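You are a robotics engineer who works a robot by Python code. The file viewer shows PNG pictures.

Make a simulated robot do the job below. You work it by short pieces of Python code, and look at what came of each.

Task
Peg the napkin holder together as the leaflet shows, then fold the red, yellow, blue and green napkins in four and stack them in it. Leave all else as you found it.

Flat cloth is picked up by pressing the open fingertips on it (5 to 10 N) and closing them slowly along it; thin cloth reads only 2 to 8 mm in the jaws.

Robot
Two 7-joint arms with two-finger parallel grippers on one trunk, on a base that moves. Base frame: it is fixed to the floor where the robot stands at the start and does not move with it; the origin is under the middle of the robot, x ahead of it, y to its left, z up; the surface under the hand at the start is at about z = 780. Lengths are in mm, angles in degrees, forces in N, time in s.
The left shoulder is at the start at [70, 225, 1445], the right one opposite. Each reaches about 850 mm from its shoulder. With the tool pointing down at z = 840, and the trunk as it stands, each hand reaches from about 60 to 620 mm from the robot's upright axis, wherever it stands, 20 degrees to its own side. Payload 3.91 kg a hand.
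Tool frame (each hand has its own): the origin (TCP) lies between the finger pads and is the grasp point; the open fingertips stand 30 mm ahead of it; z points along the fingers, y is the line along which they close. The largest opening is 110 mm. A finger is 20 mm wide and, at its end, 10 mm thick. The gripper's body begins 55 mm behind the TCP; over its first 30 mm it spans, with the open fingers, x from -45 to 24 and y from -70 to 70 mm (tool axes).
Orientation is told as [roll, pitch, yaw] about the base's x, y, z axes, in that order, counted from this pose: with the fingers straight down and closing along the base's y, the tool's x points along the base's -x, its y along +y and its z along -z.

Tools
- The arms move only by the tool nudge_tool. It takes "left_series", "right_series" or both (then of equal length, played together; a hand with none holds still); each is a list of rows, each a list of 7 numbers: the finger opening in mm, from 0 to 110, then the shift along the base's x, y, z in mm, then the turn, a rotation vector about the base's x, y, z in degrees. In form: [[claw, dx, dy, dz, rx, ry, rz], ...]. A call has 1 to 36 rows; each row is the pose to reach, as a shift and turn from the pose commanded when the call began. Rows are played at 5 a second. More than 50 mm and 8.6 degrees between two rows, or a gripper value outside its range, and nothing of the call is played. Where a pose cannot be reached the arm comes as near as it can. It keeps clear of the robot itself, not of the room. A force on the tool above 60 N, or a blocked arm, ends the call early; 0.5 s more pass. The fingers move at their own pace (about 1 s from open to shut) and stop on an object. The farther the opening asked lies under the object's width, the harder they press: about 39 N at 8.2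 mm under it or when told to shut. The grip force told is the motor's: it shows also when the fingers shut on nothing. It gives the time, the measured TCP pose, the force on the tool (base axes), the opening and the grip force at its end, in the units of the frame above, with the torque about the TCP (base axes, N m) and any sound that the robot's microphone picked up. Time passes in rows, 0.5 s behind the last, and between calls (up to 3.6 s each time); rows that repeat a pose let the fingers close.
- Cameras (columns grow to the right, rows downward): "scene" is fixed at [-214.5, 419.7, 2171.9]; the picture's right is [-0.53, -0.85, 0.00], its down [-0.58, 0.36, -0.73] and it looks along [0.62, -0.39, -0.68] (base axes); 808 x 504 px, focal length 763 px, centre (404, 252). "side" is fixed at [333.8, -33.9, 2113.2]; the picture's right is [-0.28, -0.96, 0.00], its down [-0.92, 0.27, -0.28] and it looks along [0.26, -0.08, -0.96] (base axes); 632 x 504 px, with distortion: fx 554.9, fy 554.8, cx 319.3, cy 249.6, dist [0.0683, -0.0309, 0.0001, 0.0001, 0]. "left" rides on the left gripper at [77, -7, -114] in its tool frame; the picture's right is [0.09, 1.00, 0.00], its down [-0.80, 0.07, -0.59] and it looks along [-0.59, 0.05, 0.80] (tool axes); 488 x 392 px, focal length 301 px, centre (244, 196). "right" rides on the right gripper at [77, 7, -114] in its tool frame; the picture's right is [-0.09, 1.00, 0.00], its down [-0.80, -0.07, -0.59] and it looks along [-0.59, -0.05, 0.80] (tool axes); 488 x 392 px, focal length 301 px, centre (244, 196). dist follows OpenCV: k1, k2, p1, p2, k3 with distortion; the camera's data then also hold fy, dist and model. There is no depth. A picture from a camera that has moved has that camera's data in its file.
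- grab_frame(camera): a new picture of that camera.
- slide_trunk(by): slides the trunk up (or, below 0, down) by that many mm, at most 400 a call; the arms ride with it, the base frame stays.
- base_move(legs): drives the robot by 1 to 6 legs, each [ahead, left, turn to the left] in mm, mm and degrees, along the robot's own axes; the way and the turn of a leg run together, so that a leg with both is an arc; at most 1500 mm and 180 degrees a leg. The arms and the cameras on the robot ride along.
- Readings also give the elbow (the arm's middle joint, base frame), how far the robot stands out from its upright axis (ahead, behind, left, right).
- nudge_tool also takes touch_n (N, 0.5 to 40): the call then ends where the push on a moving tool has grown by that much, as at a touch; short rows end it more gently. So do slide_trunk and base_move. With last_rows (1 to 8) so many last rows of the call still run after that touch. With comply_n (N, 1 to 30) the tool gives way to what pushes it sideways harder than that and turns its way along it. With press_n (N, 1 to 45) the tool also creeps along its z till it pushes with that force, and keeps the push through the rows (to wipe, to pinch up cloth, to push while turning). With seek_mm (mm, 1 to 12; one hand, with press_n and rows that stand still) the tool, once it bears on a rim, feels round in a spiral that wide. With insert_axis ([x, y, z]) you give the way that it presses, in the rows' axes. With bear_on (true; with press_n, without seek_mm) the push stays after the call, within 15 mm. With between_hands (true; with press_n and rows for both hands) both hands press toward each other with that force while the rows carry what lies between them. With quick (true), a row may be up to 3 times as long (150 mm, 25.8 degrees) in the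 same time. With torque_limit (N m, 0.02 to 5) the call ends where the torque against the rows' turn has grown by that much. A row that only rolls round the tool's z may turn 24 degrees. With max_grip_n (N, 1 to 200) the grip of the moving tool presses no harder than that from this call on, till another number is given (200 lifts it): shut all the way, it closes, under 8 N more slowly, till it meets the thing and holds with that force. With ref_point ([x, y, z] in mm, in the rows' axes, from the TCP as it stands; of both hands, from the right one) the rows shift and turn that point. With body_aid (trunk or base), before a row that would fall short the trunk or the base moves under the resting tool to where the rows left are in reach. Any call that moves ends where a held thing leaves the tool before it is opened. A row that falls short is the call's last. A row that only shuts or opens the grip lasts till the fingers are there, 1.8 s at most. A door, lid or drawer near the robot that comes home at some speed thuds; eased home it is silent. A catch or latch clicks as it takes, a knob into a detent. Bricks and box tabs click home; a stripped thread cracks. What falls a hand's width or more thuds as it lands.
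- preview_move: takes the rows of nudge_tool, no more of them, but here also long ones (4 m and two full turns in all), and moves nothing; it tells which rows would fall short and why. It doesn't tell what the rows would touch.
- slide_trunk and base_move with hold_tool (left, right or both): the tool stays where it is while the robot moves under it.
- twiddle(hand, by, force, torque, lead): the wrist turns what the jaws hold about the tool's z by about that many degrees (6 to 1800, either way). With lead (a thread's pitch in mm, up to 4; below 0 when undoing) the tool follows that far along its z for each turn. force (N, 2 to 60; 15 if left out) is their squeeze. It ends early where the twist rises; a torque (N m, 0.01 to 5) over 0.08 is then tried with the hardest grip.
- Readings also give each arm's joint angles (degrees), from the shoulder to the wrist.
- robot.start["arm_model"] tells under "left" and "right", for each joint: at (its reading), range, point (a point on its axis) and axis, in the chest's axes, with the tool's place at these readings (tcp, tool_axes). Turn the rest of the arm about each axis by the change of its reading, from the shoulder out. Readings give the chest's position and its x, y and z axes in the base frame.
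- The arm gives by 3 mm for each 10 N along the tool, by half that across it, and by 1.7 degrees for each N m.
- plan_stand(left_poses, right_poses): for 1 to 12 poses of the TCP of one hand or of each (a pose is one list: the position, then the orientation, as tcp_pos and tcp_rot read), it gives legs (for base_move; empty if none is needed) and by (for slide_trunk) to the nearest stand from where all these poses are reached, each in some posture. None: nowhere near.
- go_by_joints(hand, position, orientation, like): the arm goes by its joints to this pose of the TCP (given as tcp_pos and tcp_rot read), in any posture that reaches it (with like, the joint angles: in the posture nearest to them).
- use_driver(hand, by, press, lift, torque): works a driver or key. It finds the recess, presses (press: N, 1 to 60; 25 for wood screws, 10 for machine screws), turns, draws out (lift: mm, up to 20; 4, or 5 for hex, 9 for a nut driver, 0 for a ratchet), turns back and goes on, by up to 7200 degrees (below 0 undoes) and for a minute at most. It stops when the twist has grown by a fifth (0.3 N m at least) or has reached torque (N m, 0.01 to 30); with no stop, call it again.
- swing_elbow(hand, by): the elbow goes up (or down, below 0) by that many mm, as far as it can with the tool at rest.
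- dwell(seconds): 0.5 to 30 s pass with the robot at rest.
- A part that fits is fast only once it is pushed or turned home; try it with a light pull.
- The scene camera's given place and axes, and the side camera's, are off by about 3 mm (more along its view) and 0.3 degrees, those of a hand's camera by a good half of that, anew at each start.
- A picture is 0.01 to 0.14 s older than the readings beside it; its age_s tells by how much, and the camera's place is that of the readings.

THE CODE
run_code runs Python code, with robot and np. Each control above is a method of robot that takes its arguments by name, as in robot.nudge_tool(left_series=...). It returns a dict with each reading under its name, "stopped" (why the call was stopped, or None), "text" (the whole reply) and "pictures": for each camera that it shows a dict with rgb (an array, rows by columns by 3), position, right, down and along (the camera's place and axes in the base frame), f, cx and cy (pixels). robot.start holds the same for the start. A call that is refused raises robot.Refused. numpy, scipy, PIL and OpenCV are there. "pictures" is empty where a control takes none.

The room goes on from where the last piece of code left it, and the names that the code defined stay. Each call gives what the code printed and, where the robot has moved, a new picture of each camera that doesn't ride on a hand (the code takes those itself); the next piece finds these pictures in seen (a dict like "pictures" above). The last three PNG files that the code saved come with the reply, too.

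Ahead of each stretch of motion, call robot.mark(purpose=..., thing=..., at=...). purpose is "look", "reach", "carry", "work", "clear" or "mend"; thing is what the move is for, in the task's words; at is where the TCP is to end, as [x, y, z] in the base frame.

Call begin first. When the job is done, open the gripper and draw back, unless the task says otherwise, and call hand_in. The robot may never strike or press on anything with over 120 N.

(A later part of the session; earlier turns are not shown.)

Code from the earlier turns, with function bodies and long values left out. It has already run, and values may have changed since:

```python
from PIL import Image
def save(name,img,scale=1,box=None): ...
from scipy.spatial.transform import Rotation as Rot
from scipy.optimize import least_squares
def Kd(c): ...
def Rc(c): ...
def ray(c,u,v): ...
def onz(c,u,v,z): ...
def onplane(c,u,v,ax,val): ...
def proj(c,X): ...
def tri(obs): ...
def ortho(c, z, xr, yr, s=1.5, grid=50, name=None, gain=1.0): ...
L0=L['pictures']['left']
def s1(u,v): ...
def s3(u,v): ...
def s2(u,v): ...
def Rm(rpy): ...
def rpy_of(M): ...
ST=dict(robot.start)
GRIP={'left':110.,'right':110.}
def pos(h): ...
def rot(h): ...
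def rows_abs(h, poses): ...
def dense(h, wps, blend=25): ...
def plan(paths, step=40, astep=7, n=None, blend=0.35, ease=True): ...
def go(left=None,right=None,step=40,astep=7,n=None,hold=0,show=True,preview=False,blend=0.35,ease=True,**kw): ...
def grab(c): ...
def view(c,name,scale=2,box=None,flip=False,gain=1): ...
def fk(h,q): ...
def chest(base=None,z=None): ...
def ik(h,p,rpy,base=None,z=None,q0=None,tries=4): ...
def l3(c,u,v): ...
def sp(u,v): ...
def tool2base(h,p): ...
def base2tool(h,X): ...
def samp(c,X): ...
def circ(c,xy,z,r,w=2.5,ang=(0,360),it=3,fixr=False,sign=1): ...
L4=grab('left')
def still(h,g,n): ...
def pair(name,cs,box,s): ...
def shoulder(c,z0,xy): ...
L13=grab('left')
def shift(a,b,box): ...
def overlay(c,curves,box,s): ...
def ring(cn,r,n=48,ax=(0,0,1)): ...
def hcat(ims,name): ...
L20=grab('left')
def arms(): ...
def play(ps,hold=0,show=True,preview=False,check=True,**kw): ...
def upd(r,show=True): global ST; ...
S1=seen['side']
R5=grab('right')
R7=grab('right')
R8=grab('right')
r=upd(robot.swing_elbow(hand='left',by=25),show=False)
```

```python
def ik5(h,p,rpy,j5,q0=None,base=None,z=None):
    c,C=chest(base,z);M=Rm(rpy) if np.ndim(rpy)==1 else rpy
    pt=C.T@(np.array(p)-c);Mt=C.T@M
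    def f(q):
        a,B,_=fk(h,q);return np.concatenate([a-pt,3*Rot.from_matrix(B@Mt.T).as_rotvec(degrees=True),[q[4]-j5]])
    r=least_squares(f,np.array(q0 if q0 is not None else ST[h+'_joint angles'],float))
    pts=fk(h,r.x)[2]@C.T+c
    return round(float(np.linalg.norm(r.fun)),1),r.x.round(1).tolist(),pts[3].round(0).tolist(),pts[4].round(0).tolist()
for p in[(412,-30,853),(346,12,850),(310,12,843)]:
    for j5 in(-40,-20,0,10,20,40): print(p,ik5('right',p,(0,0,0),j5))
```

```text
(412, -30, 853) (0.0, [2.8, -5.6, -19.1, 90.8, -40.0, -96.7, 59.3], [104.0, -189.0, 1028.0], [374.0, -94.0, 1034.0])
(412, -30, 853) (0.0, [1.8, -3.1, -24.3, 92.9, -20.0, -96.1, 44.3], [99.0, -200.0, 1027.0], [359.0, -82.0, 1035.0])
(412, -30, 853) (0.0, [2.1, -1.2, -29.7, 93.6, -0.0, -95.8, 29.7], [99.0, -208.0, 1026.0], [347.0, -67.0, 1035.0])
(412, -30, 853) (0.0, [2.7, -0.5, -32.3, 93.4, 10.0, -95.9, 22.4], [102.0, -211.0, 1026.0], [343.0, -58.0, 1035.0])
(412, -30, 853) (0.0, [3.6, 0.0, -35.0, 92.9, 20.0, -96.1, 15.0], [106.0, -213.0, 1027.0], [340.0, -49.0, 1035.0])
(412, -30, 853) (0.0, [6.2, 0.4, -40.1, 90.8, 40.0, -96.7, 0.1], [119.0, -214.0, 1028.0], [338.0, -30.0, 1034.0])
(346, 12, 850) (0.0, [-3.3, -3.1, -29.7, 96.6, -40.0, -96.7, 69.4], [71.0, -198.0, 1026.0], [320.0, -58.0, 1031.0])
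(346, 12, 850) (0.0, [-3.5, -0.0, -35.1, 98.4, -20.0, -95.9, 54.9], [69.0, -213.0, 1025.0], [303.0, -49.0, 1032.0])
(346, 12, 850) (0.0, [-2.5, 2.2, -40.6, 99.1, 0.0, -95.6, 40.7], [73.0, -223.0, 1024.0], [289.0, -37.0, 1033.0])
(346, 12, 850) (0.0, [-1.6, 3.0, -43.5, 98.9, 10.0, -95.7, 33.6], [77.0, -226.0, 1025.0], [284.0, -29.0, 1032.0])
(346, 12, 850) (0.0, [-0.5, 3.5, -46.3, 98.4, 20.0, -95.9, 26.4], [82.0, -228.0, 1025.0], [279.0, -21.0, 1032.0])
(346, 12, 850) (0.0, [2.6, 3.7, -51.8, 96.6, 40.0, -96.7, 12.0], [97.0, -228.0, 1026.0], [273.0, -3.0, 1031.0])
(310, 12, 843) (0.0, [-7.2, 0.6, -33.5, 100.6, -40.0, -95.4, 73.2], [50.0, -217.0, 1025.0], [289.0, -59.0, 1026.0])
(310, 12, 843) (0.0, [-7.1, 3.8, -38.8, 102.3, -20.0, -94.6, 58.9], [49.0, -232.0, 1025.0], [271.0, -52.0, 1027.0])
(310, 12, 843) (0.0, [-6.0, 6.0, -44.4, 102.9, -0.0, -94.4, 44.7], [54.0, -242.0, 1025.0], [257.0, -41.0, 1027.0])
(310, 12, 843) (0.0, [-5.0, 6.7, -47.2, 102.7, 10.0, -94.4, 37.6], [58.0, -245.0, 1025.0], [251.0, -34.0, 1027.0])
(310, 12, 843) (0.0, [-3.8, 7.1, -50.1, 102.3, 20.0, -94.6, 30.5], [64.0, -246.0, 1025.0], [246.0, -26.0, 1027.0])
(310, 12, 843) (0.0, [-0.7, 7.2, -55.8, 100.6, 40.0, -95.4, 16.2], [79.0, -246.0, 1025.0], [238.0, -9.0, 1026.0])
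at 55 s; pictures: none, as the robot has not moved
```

```python
robot.mark(purpose='reach',thing='fourth post',at=[310,12.2,843])
go(right=[((352,-30,853),(0,0,0),32),((344,12,850),None,32)],left=[((548,216,880),(0,0,5.3),46),((548,216,880),None,46)],step=25)
arms()
R9=grab('right');view(R9,'r.png',3)
```

```text
t 57.0 stopped: None
  left pos [547.8 216.9 879.9] rot [-0.1  0.3  5.2] F [-0.5 -0.1 -0.7] gap 44.7 grip 0.0
  right pos [344.2  11.8 849.8] rot [ 0.   0.1 -0.2] F [-0.3 -0.5  0.6] gap 31.7 grip 0.0
   stops so far : 3
left [27.8, -1.4, 14.0, 65.7, -70.9, -98.0, 64.2] elbow [227.0, 223.0, 1069.0]
right [-1.9, 3.5, -44.2, 99.6, 11.5, -95.8, 33.1] elbow [74.0, -229.0, 1025.0]
chest [4.3, 0.9, 1324.9] base [-1.7, 1.6, -0.1] out [600.0, 260.0, 340.0, 300.0]
at 57 s; pictures: scene, side, r.png
```

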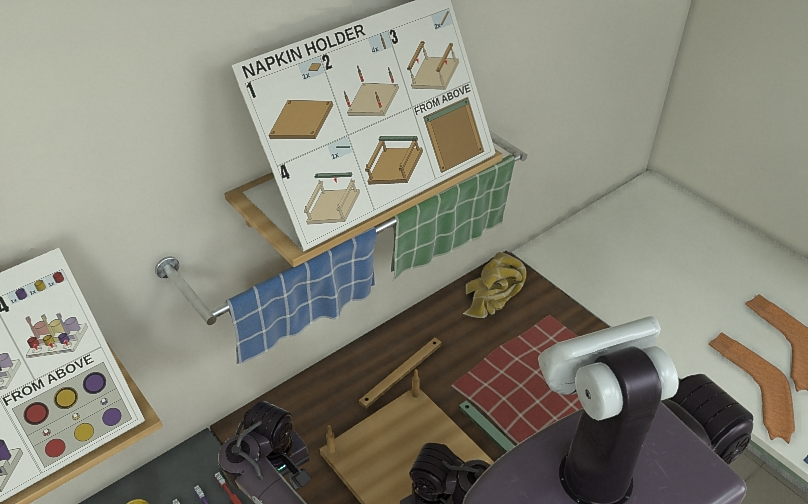

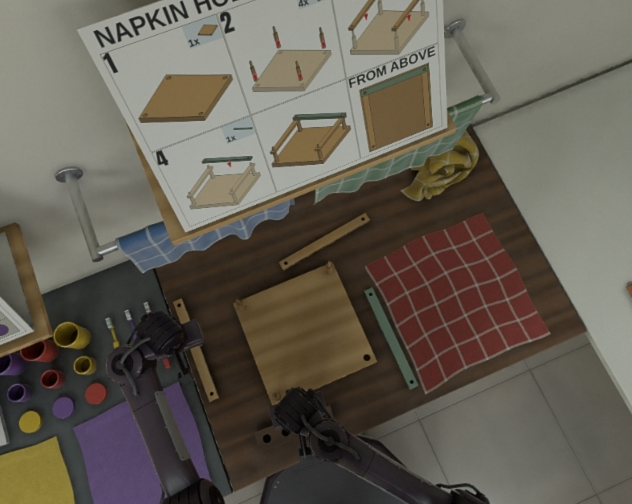

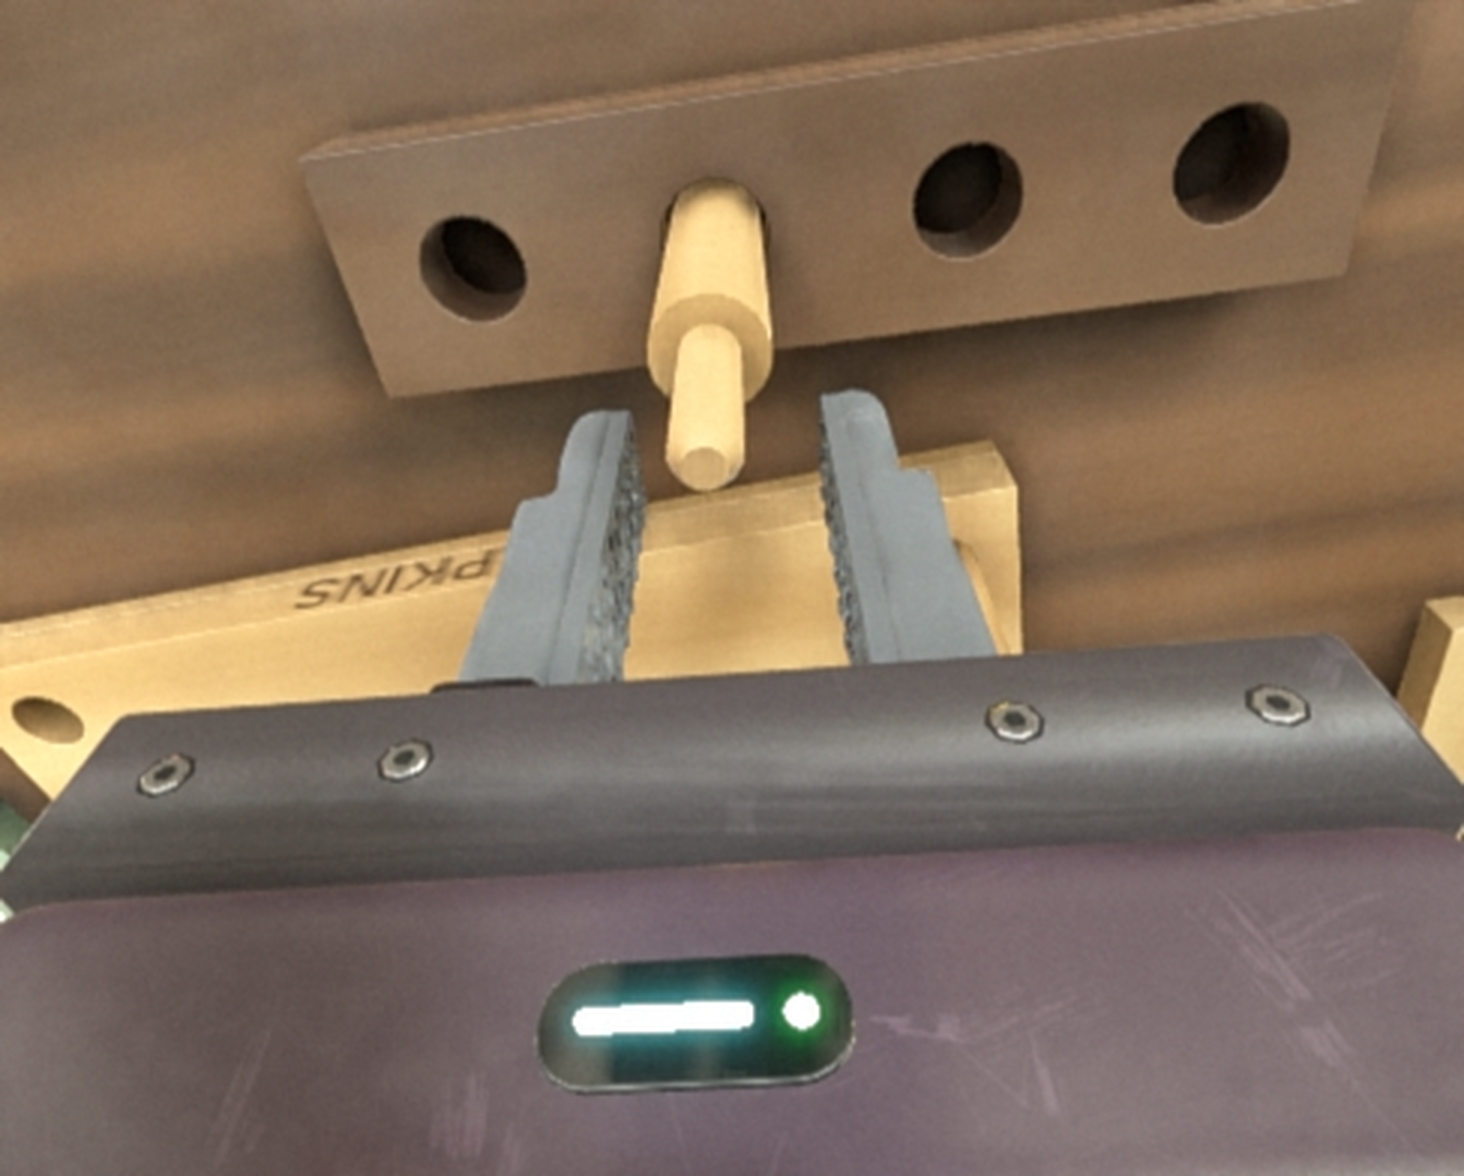

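```python
sh=onz(R9,710/3,355/3,852);ft=onz(R9,714/3,230/3,801);print(sh.round(1),ft.round(1))
go(right=[((309.5,sh[1]+0.5,843),(0,0,0),32)],step=25,show=False)
r=upd(robot.nudge_tool(right_series=[[0,0,0,0,0,0,0]]));GRIP['right']=0
robot.mark(purpose='carry',thing='fourth post',at=[413.3,-170,843])
p=pos('right')
go(right=[((p[0],p[1],874),None,0),((p[0]+6,p[1]-25,884),None,0),((402,-155,882),None,0),((413.3,-170,864),None,0)],step=30,blend=0.25)
R10=grab('right')
print('NR',circ(R10,(415,-170),798,8.3,ang=(100,260),w=2.5,fixr=True))
print('FR',circ(R7,(636.6,-142),798,8.3,ang=(110,250),w=2.5,fixr=True))
hcat([overlay(c,[],(210,95,280,225),7) for c in(R7,R10)],'l.png')
```

```text
[312.2  11.8 852. ] [310.1  11.7 801. ]
   stops so far : 3
t 59.9 stopped: None
  left pos [547.8 216.7 879.9] rot [-0.1  0.3  5.2] F [-0.5 -0.1 -0.8] gap 44.7 grip 0.1
  right pos [309.9  12.7 842.3] rot [-0.2 -0.2  0.3] F [-1.2  0.1  0.9] gap 14.7 grip 38.4
   left_mean force : [-0.51, -0.17, -0.71]
   right_mean force : [-0.89, 0.52, 1.1]
   stops so far : 3
t 62.9 stopped: None
  left pos [547.8 216.4 880. ] rot [-0.1  0.3  5.2] F [-0.5  0.  -0.3] gap 44.7 grip 0.0
  right pos [ 413.  -170.2  864.6] rot [-0.1 -0.1  0.3] F [0.  1.4 0.5] gap 14.7 grip 39.0
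   stops so far : 3
NR (array([ 414.38, -168.53]), 8.3, 0.02)
FR (array([ 636.48, -142.13]), 8.3, 0.09)
at 63 s; pictures: scene, side, l.png
```

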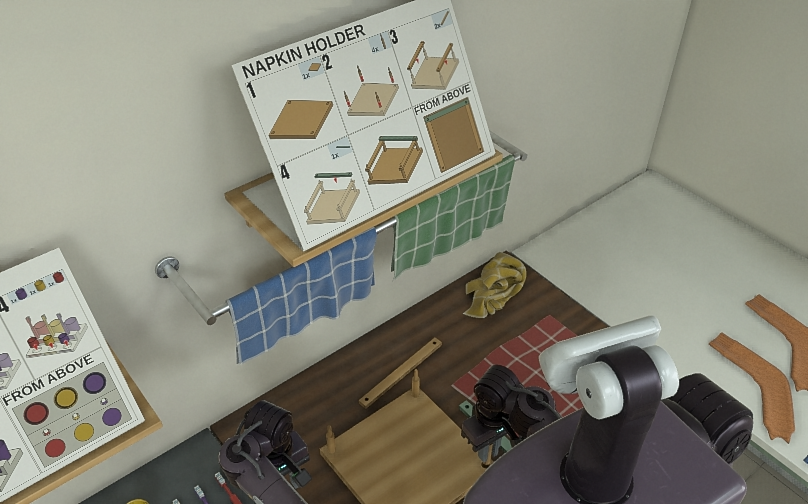

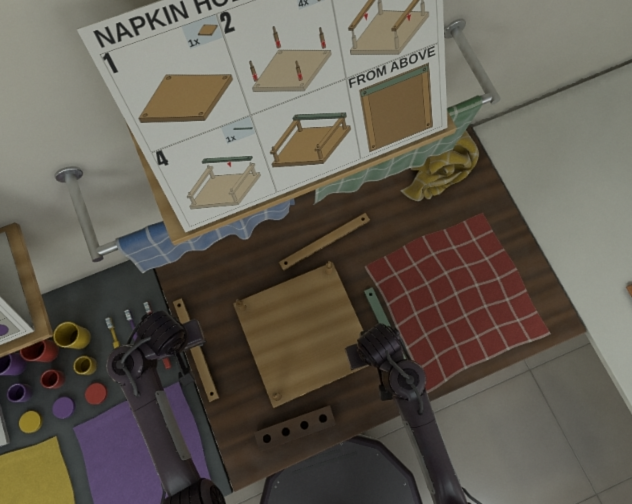

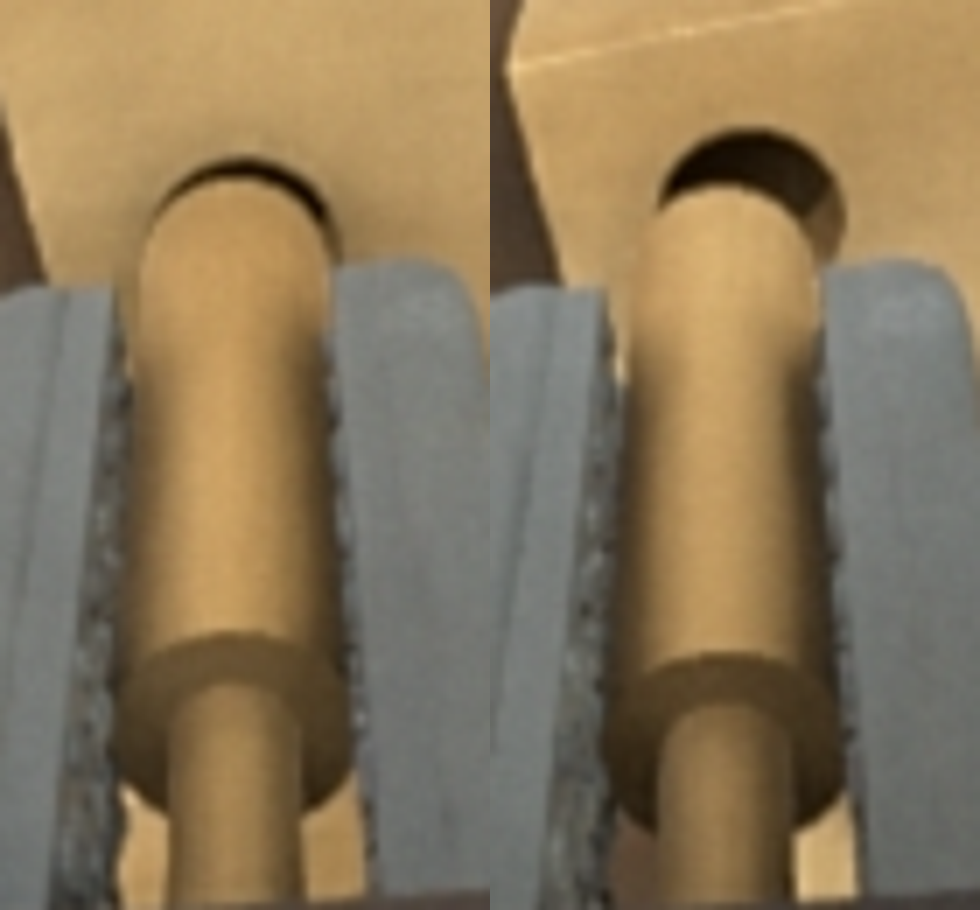

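```python
robot.mark(purpose='work',thing='fourth post',at=[412,-167.9,843])
r=upd(robot.nudge_tool(right_series=[[0,-1.2,2.3,-2,0,0,0],[0,-1.2,2.3,-6,0,0,0],[0,-1.2,2.3,-11,0,0,0],[0,-1.2,2.3,-16,0,0,0],[0,-1.2,2.3,-21,0,0,0],[0,-1.8,2.3,-26,0,0,0],[0,-2.4,2.3,-31,0,0,0]],touch_n=15))
R11=grab('right')
hcat([overlay(c,[],(210,95,280,225),7) for c in(R8,R11)],'l.png')
for z in(790,792,794):
    print(z,'near',circ(L20,onz(L20,707/2,181/2,z),z,4.5,w=2),circ(L0,onz(L0,563/2,196/2,z),z,4.5,w=2),'far',circ(L4,onz(L4,1251/3,556/3,z),z,4.5,w=2),circ(L13,onz(L13,883/2,415/2,z),z,4.5,w=2))
L22=grab('left');view(L22,'l3.png',2)
```

```text
t 65.0 stopped: stopped in row 7 (right hand): the force on the tool changed by as much as was asked; the commanded pose now lies on the row's line, as far along as the tool got
  left pos [547.8 216.7 880.1] rot [-0.1  0.3  5.2] F [-0.7  0.7  0.6] gap 44.7 grip 0.1
  right pos [ 412.1 -167.6  842.9] rot [ 0.  -0.1  0.3] F [-0.3  0.4  1.9] gap 14.7 grip 39.0
   stops so far : 3
790 near (array([436.15, 198.4 ]), 4.63, 0.09) (array([436.66, 198.53]), 4.47, 0.11) far (array([657.95, 226.37]), 4.54, 0.1) (array([657.46, 225.79]), 4.58, 0.09)
792 near (array([435.62, 197.62]), 4.58, 0.08) (array([436.01, 198.24]), 4.43, 0.1) far (array([656.66, 224.88]), 4.51, 0.09) (array([655.95, 223.97]), 4.52, 0.1)
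794 near (array([435.09, 196.85]), 4.53, 0.08) (array([435.36, 197.93]), 4.41, 0.11) far (array([655.4 , 223.38]), 4.45, 0.09) (array([654.43, 222.16]), 4.46, 0.1)
at 65 s; pictures: scene, side, l.png, l3.png
```

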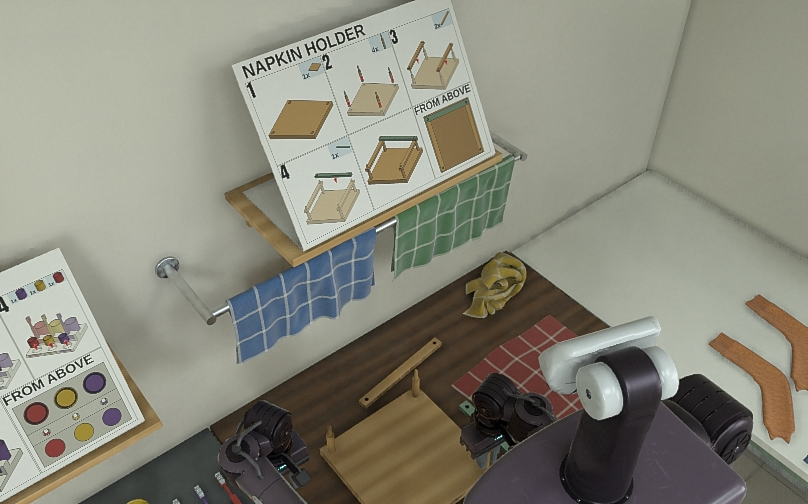

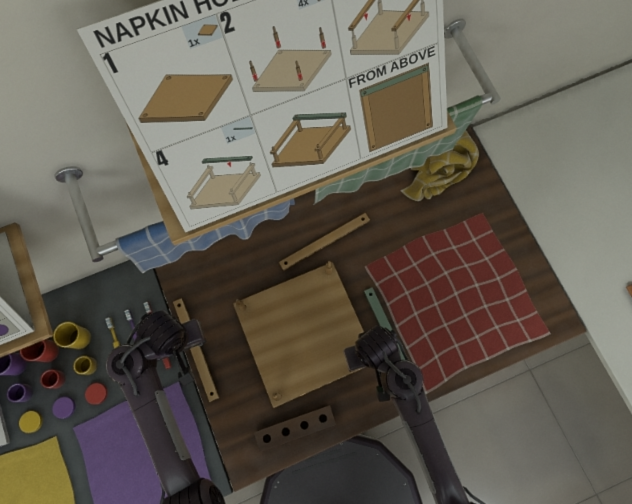

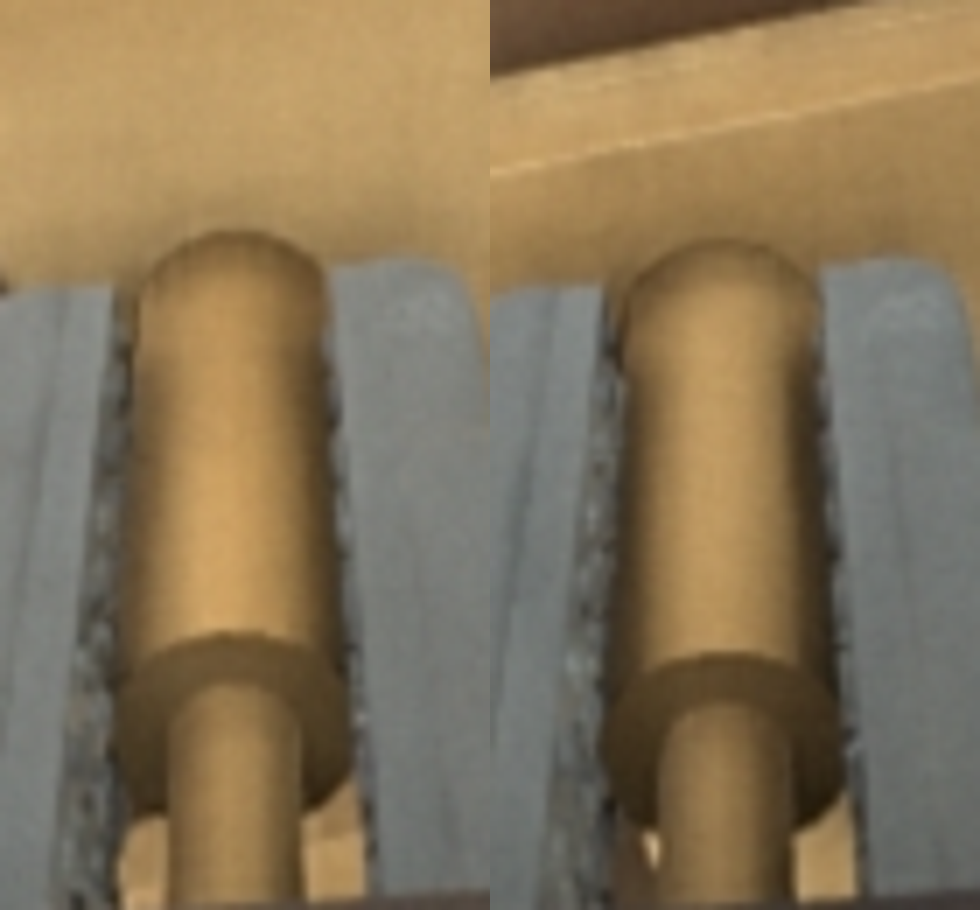

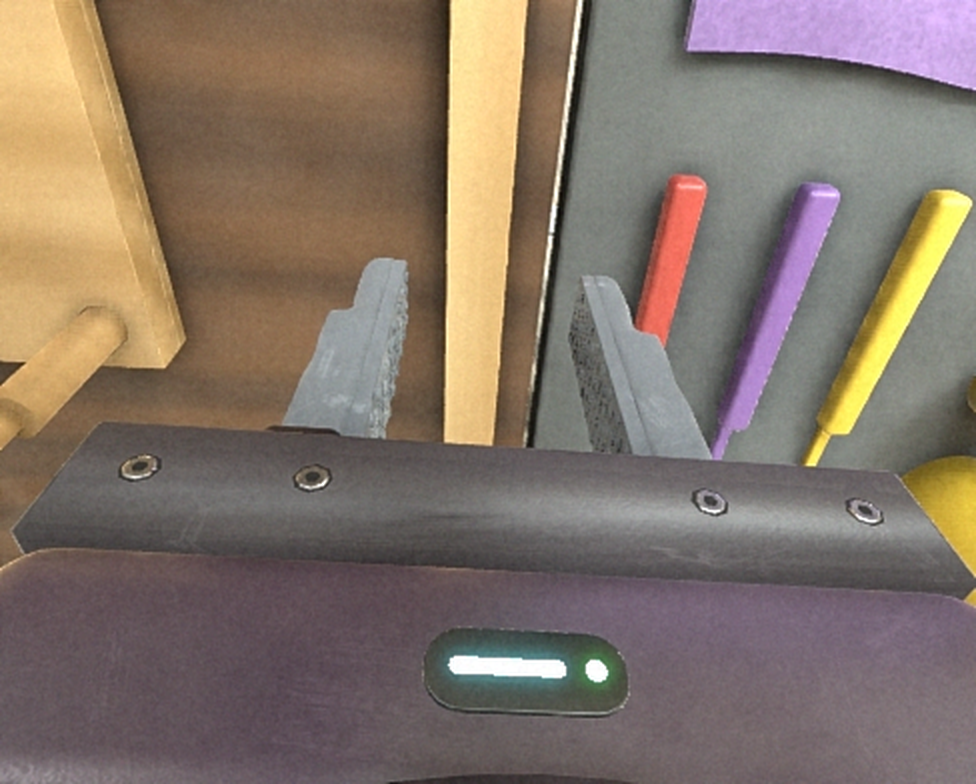

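```python
robot.mark(purpose='clear',thing='fourth post',at=[500,-270,860])
upd(robot.nudge_tool(right_series=[[32,0,0,1,0,0,0]]),show=False);GRIP['right']=32
robot.mark(purpose='reach',thing='left side rail',at=[546.6,211.4,811])
go(right=[((452,-172,850),(0,0,0),32),((500,-270,865),(0,0,-15),40)],left=[((547.2,213,860),(0,0,7.1),38),((546.6,211.4,820),(0,0,7.1),38)],step=28)
L23=grab('left');view(L23,'l.png',2)
go(left=[((546.6,211.4,802),(0,0,7.1),38)],step=4,ease=False,touch_n=6)
```

```text
stops so far : 3
t 67.8 stopped: None
  left pos [545.8 211.5 820.1] rot [ 0.2 -0.1  7. ] F [-0.7  1.  -0.5] gap 37.7 grip 0.1
  right pos [ 500.4 -270.5  864.9] rot [  0.    0.2 -15. ] F [-1.7  1.4  0.4] gap 40.7 grip 0.1
   stops so far : 3
t 69.3 stopped: stopped in row 5 (left hand): the force on the tool changed by as much as was asked; the commanded pose now lies on the row's line, as far along as the tool got
  left pos [547.  210.7 810.2] rot [ 0.  -0.1  6.9] F [-1.3  0.2  1.7] gap 37.8 grip 0.1
  right pos [ 500.3 -270.7  865. ] rot [ -0.1   0.1 -15. ] F [-0.6 -0.1 -1.3] gap 40.7 grip 0.1
   stops so far : 3
at 69 s; pictures: scene, side, l.png
```

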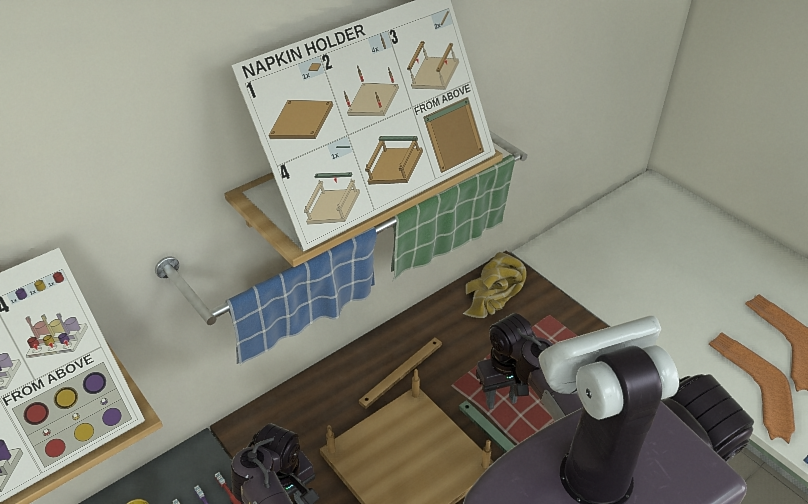

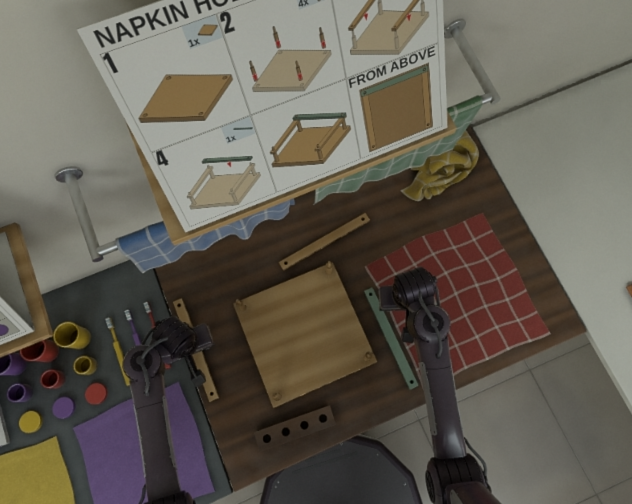

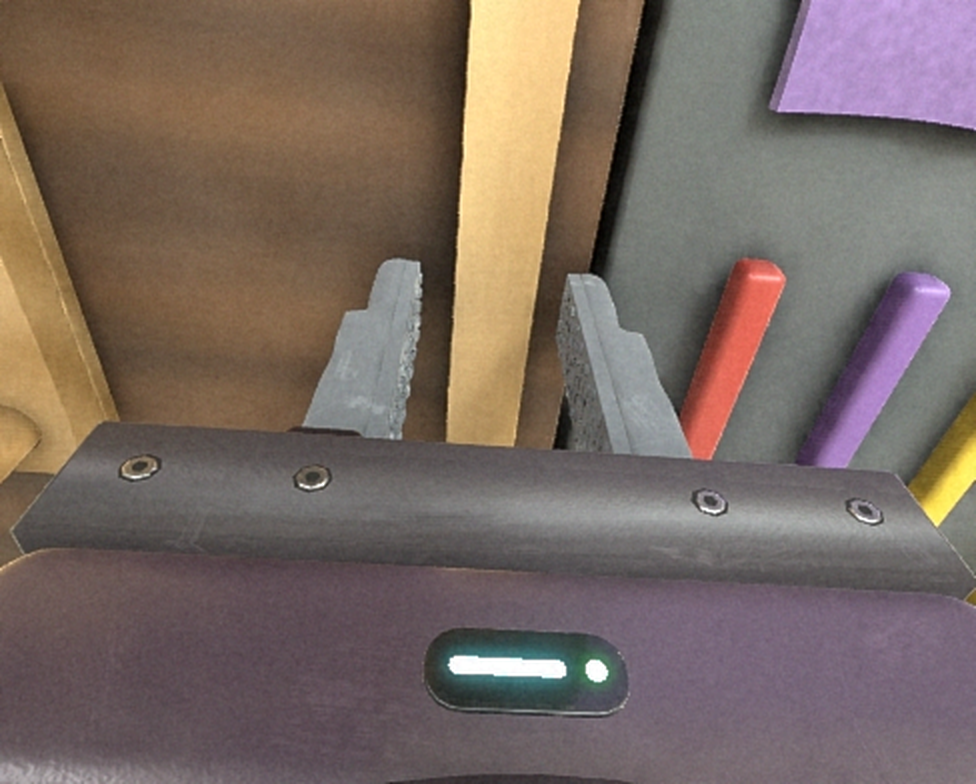

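```python
r=upd(robot.nudge_tool(left_series=[[0,-0.3,0.4,2,0,0,0.1],[0,-0.3,0.4,2,0,0,0.1]]));GRIP['left']=0
pg=pos('left');rg=rot('left');d=np.array([np.cos(np.radians(7)),np.sin(np.radians(7))])
off=(pg[:2]-np.array([546.6,211.4]))@d;print('along offset',off)
T=np.array([497.55,68.3])+off*d
robot.mark(purpose='carry',thing='left side rail',at=[T[0],T[1],884])
go(left=[((pg[0],pg[1],850),(rg[0],rg[1],7),0),((530,165,930),None,0),((503,82,936),None,0),((T[0],T[1],924),None,0)],step=28)
L24=grab('left');view(L24,'l.png',2);R12=grab('right');view(R12,'r.png',2);arms()
```

```text
t 70.2 stopped: None
  left pos [546.2 211.5 811.4] rot [0.  0.  7.4] F [-1.2  0.4 -1.3] gap 20.8 grip 38.9
  right pos [ 500.5 -270.5  864.8] rot [  0.    0.1 -15. ] F [-0.7 -1.3 -1.4] gap 40.7 grip 0.0
   stops so far : 3
along offset -0.38483152631599216
t 74.0 stopped: None
  left pos [497.3  68.8 925. ] rot [-0.1  0.   6.9] F [-1.2  0.  -1.2] gap 20.8 grip 39.0
  right pos [ 500.5 -271.2  864.6] rot [  0.    0.1 -15. ] F [ 0.5 -1.4 -0.7] gap 40.7 grip 0.0
   stops so far : 3
left [13.9, -7.8, -14.4, 89.7, -14.7, -105.4, 36.9] elbow [160.0, 179.0, 1042.0]
right [10.0, 0.0, 9.5, 87.1, -13.0, -97.1, 18.6] elbow [141.0, -229.0, 1033.0]
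chest [4.8, -0.9, 1324.7] base [-1.7, 1.6, -0.1] out [550.0, 260.0, 290.0, 330.0]
at 74 s; pictures: scene, side, l.png, r.png
```

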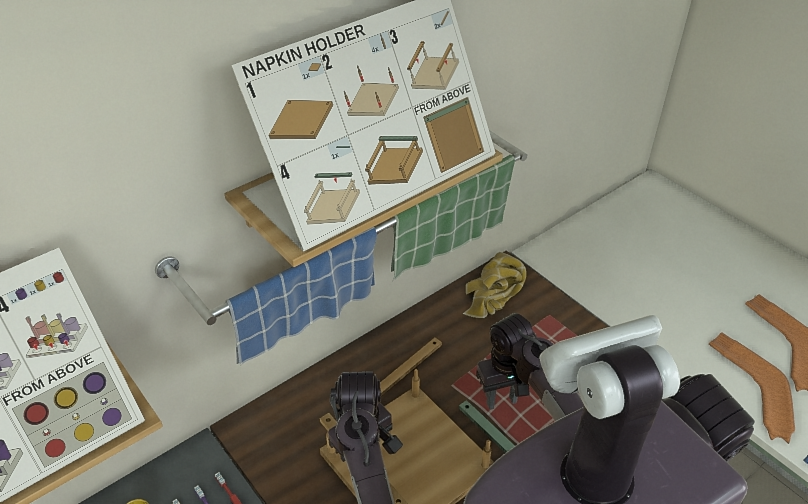

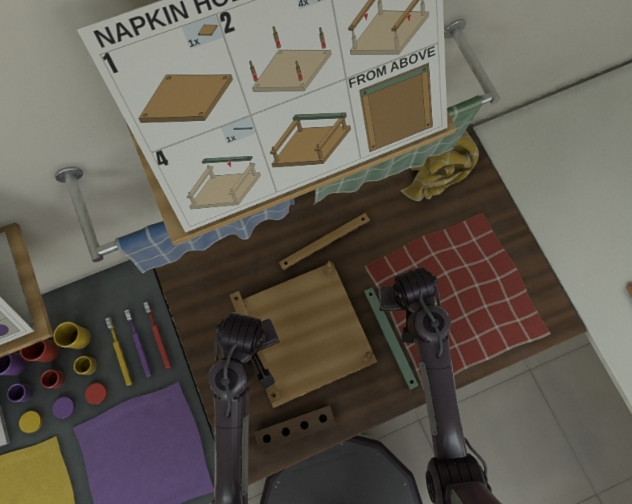

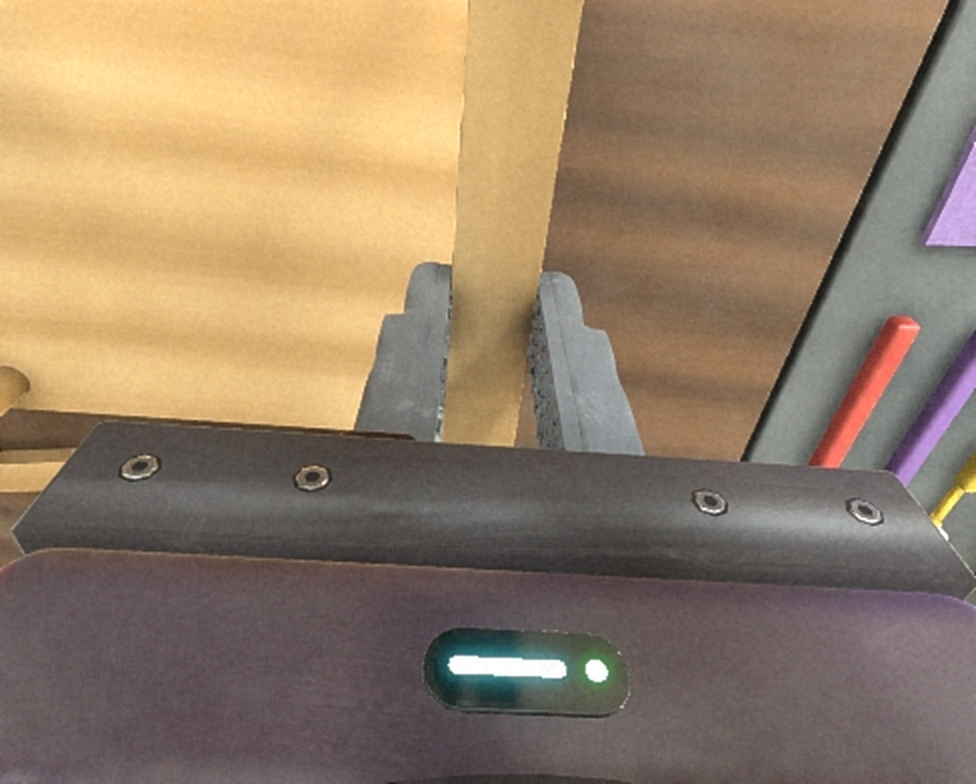

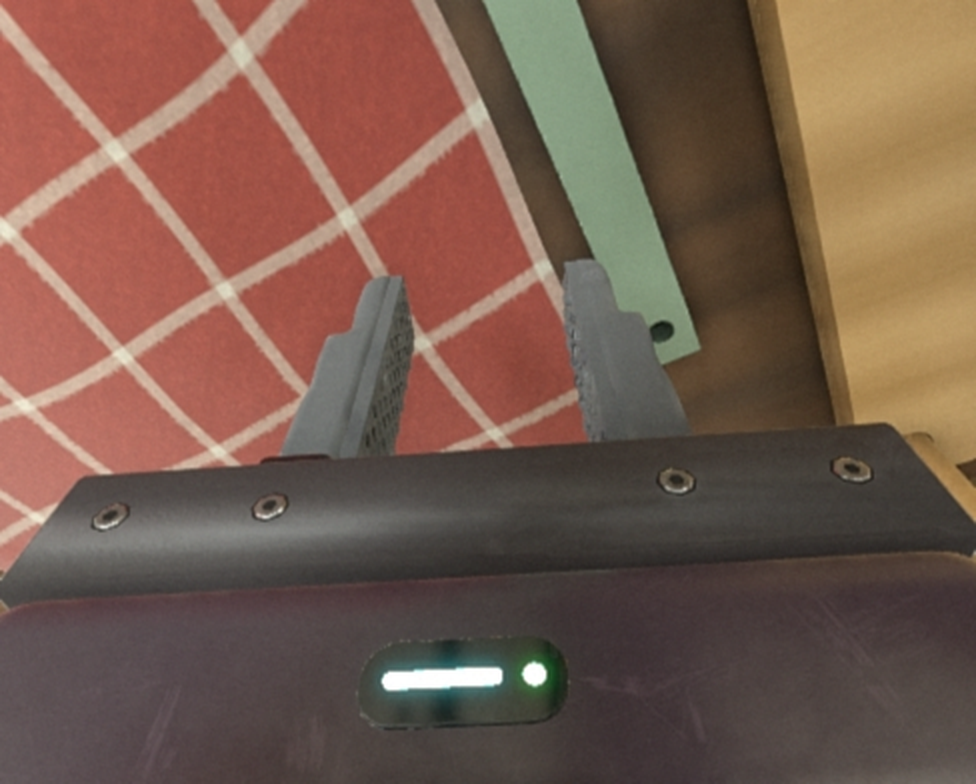

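```python
robot.mark(purpose='work',thing='left side rail',at=[T[0],T[1],884])
go(left=[((T[0],T[1],920),(0,0,7),0),((T[0],T[1],885),None,0),((T[0]-1,T[1],876),None,0)],step=4,ease=False,blend=0.1,touch_n=7)
print(ST['left_moment'])
L25=grab('left');view(L25,'l.png',2)
def look(c,name,X,half=40,s=8,gain=1.5):
    cam=grab(c) if isinstance(c,str) else c
    ims=[]
    for x in X:
        u,v=proj(cam,np.array(x,float));box=(int(u-half),int(v-half),int(u+half),int(v+half))
        ims.append(Image.fromarray(np.clip(cam['rgb']*float(gain),0,255).astype(np.uint8)).crop(box).resize((2*half*s,2*half*s),Image.BICUBIC))
    hcat(ims,name)
look('side','s1.png',[(608,78,870),(386,50,870)],25,12)
look('scene','s2.png',[(608,86,870)],40,8)
```

```text
t 77.0 stopped: stopped in row 12 (left hand): the force on the tool changed by as much as was asked; the commanded pose now lies on the row's line, as far along as the tool got
  left pos [497.6  67.5 888.4] rot [0.  0.  6.9] F [-0.5  0.3  0.1] gap 20.8 grip 39.1
  right pos [ 500.6 -271.3  864.7] rot [  0.    0.1 -15. ] F [-0.5  0.1 -1.3] gap 40.7 grip 0.1
   stops so far : 3
[-0.25, -0.07, 0.02]
at 77 s; pictures: scene, side, l.png, s1.png, s2.png
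```

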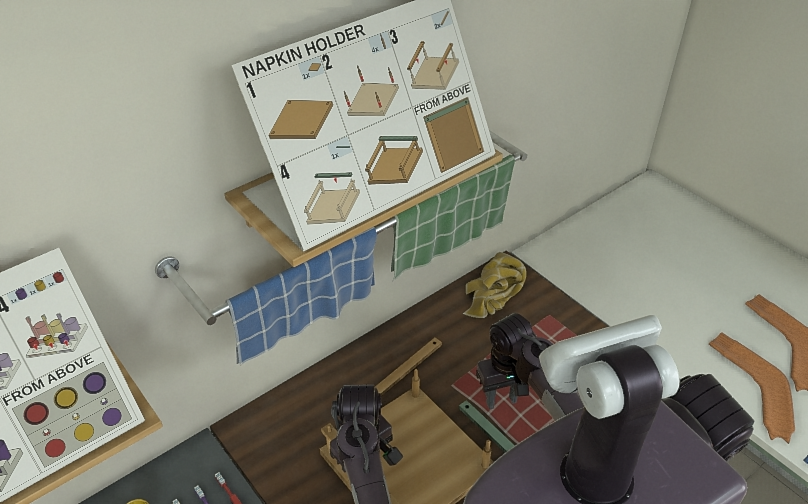

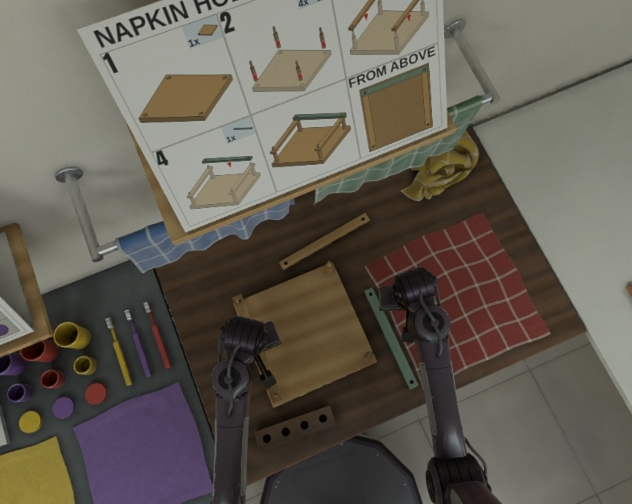

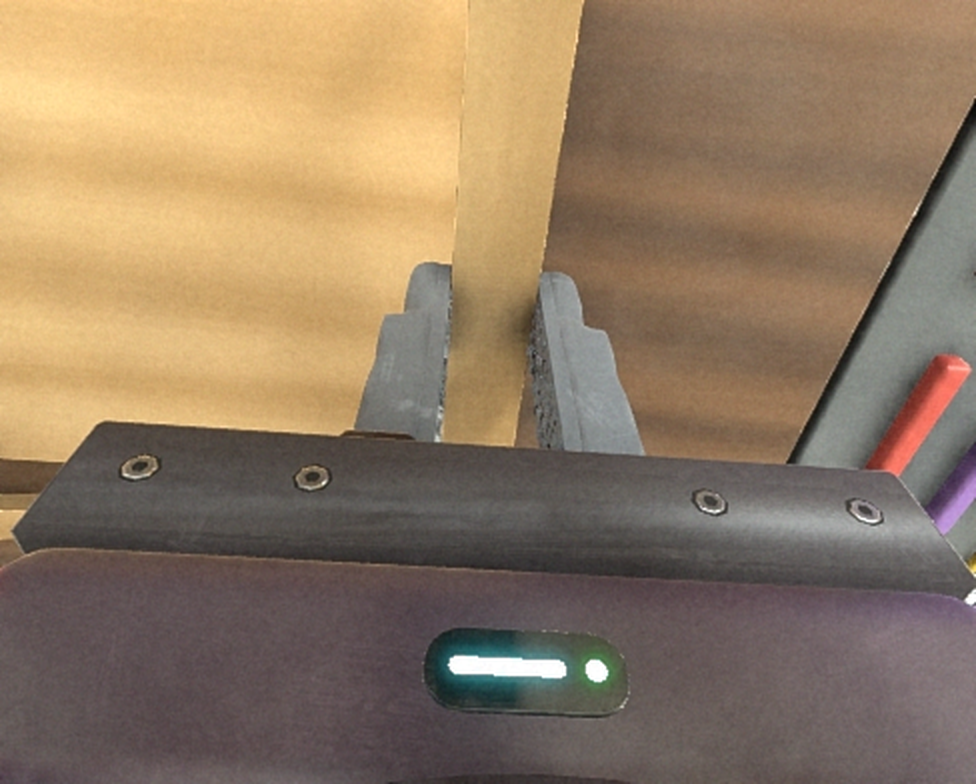

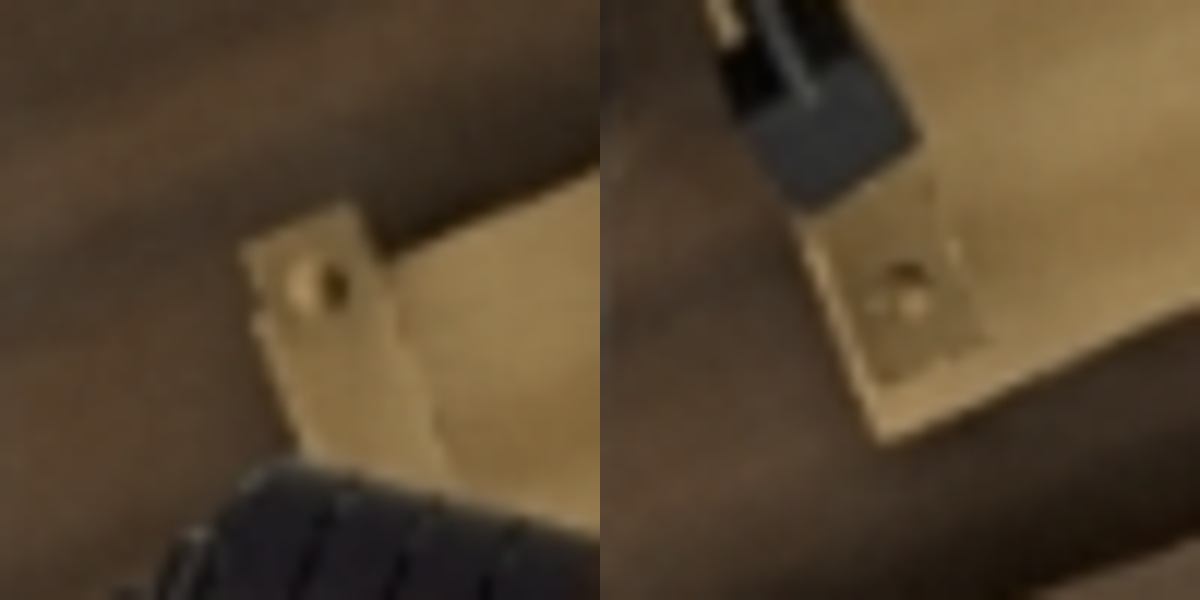

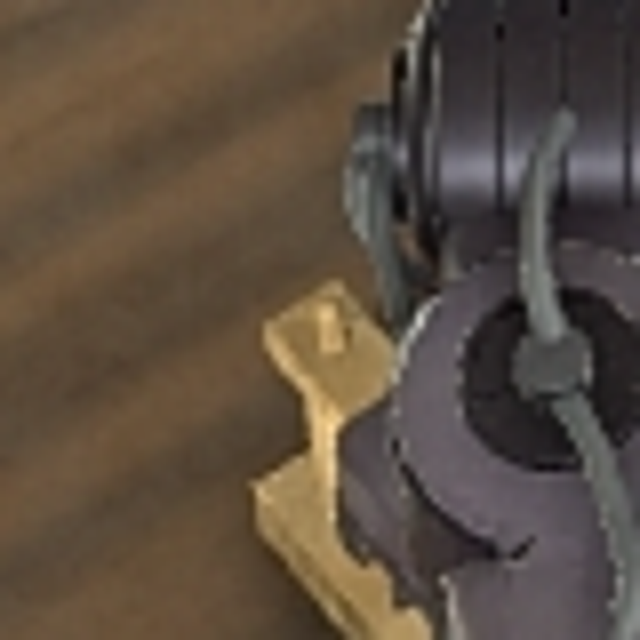

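```python
upd(robot.nudge_tool(left_series=[[0,-0.8,0,-4,0,0,0],[0,-1.6,0,-8,0,0,0]]))
print(ST['left_moment'])
print(robot.plan_stand(right_poses=[[718,-155,812,0,0,-75],[718,-155,845,0,0,-75]])['text'])
for z in(790,792):
    print(z,'left hole',circ(R5,onz(R5,752/2,345/2,z),z,4.5,w=2),circ(L4,onz(L4,255/3,576/3,z),z,4.5,w=2))
for nm,uv in dict(l=(285.7,263),r=(363,219)).items(): print(nm,circ(S1,onz(S1,*uv,792),792,4.5,w=3,fixr=True))
for b in[(0,0,7),(20,0,7),(40,0,7)]:
  for z in(1325,1250,1200):
    print(b,z,ik('right',(718,-155,812),(0,0,-75),b,z)[:2],ik('right',(523,-154,935),(0,0,7),b,z)[:2],ik('right',(622,-30,945),(0,0,-83),b,z)[0],ik('right',(444,-238,812),(0,0,7),b,z)[0])
```

```text
t 77.5 stopped: None
  left pos [497.1  67.7 888. ] rot [-0.1  0.   6.9] F [-0.5  0.7 16.2] gap 20.8 grip 38.7
  right pos [ 499.4 -271.1  865. ] rot [  0.    0.1 -15. ] F [-0.6  0.4 -2. ] gap 40.7 grip 0.0
   stops so far : 3
[-0.12, 0.16, 0.06]
legs: [[225.0, -150.0, 0.0]]
by: -200.0
790 left hole (array([688.39, -47.59]), 4.57, 0.1) (array([688.  , -45.23]), 4.72, 0.1)
792 left hole (array([687.04, -48.52]), 4.52, 0.1) (array([686.43, -44.03]), 4.67, 0.1)
l (array([685.9 , -50.07]), 4.5, 0.75)
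r (array([ 741.81, -267.61]), 4.5, 0.84)
(0, 0, 7) 1325 (29.2, [58, 1, 1, 7, 0, -58, 81]) (0.0, [12, 3, -7, 96, 14, -108, -8]) 0.0 0.0
(0, 0, 7) 1250 (6.2, [64, 1, 1, 7, 0, -70, 81]) (18.1, [13, 0, -1, 105, 0, -113, 1]) 0.0 0.0
(0, 0, 7) 1200 (0.0, [59, 2, 0, 24, -7, -83, 87]) (40.5, [13, 0, -1, 112, 0, -113, 1]) 9.8 0.0
(20, 0, 7) 1325 (16.3, [57, 1, 1, 7, 0, -61, 81]) (0.0, [8, 3, -7, 100, 14, -109, -7]) 0.0 0.0
(20, 0, 7) 1250 (0.0, [53, 2, 0, 26, -9, -79, 89]) (20.5, [9, 0, -2, 110, 0, -113, 2]) 0.0 0.0
(20, 0, 7) 1200 (0.0, [53, 4, 2, 35, -27, -88, 105]) (42.8, [9, 0, -2, 117, 0, -113, 2]) 18.0 0.0
(40, 0, 7) 1325 (3.7, [57, 1, 1, 7, 0, -63, 81]) (0.0, [5, 4, -7, 104, 14, -109, -6]) 0.0 0.0
(40, 0, 7) 1250 (0.0, [48, 5, -1, 35, -29, -82, 108]) (22.2, [5, 0, -2, 115, 0, -113, 2]) 1.9 0.0
(40, 0, 7) 1200 (0.0, [47, 4, 5, 44, -36, -92, 113]) (44.5, [5, 0, -2, 121, 0, -113, 2]) 24.8 0.0
at 78 s; pictures: scene, side
```

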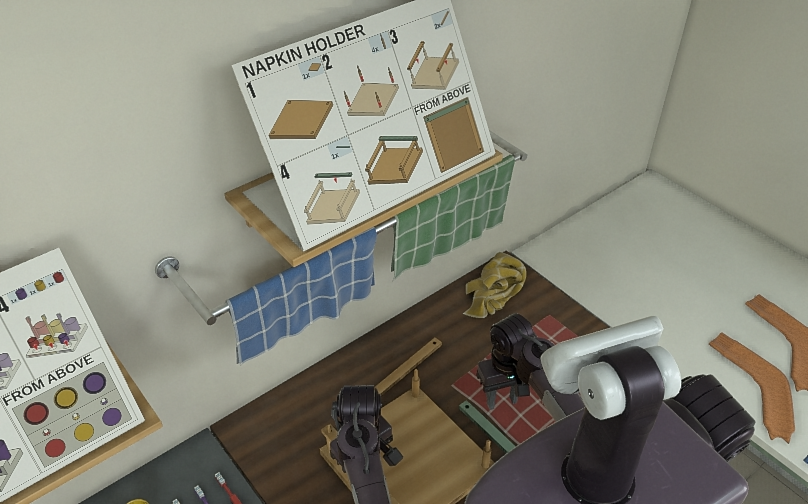

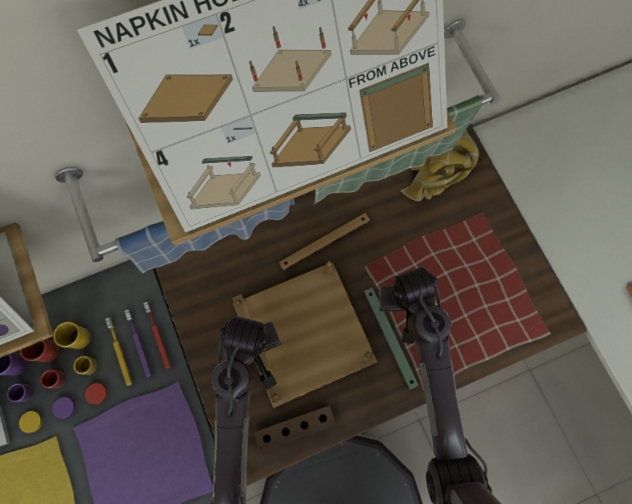

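```python
robot.mark(purpose='clear',thing='left side rail',at=[400,230,960])
upd(robot.nudge_tool(left_series=[[0,1.6,0,8,0,0,0],[42,1.6,0,8,0,0,0]]),show=False);GRIP['left']=42
go(left=[((497,72,935),(0,0,7),42),((410,225,962),(0,0,0),42)],right=[((505,-290,905),(0,0,-30),40),((520,-335,962),(0,0,-55),38)],step=32,astep=7)
robot.mark(purpose='reach',thing='right side rail',at=[719,-167,812])
upd(robot.base_move(legs=[[10,0,7]]));arms()
upd(robot.slide_trunk(by=-115));arms()
```

```text
stops so far : 3
Traceback (most recent call last):
  File "code49", line 4, in <module>
    go(left=[((497,72,935),(0,0,7),42),((410,225,962),(0,0,0),42)],right=[((505,-290,905),(0,0,-30),40),((520,-335,962),(0,0,-55),38)],step=32,astep=7)
    ~~^^^^^^^^^^^^^^^^^^^^^^^^^^^^^^^^^^^^^^^^^^^^^^^^^^^^^^^^^^^^^^^^^^^^^^^^^^^^^^^^^^^^^^^^^^^^^^^^^^^^^^^^^^^^^^^^^^^^^^^^^^^^^^^^^^^^^^^^^^^^^^^^^
  File "code5", line 71, in go
    return play(plan(paths,step,astep,n,blend,ease),hold,show,preview,**kw)
  File "code31", line 7, in play
    if not r['text'].startswith('every row is in reach'): raise RuntimeError(r['text'])
                                                          ^^^^^^^^^^^^^^^^^^^^^^^^^^^^^
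RuntimeError: left hand would fall short: row 5, 6, 7, 8, 9 (row 5: the arm would meet the robot's body; short by 28.0 mm and 1.0 degrees; another posture of the arm reaches the last pose; with body_aid the robot looks for a place from which the rows are in reach)
at 78 s; pictures: scene, side
```

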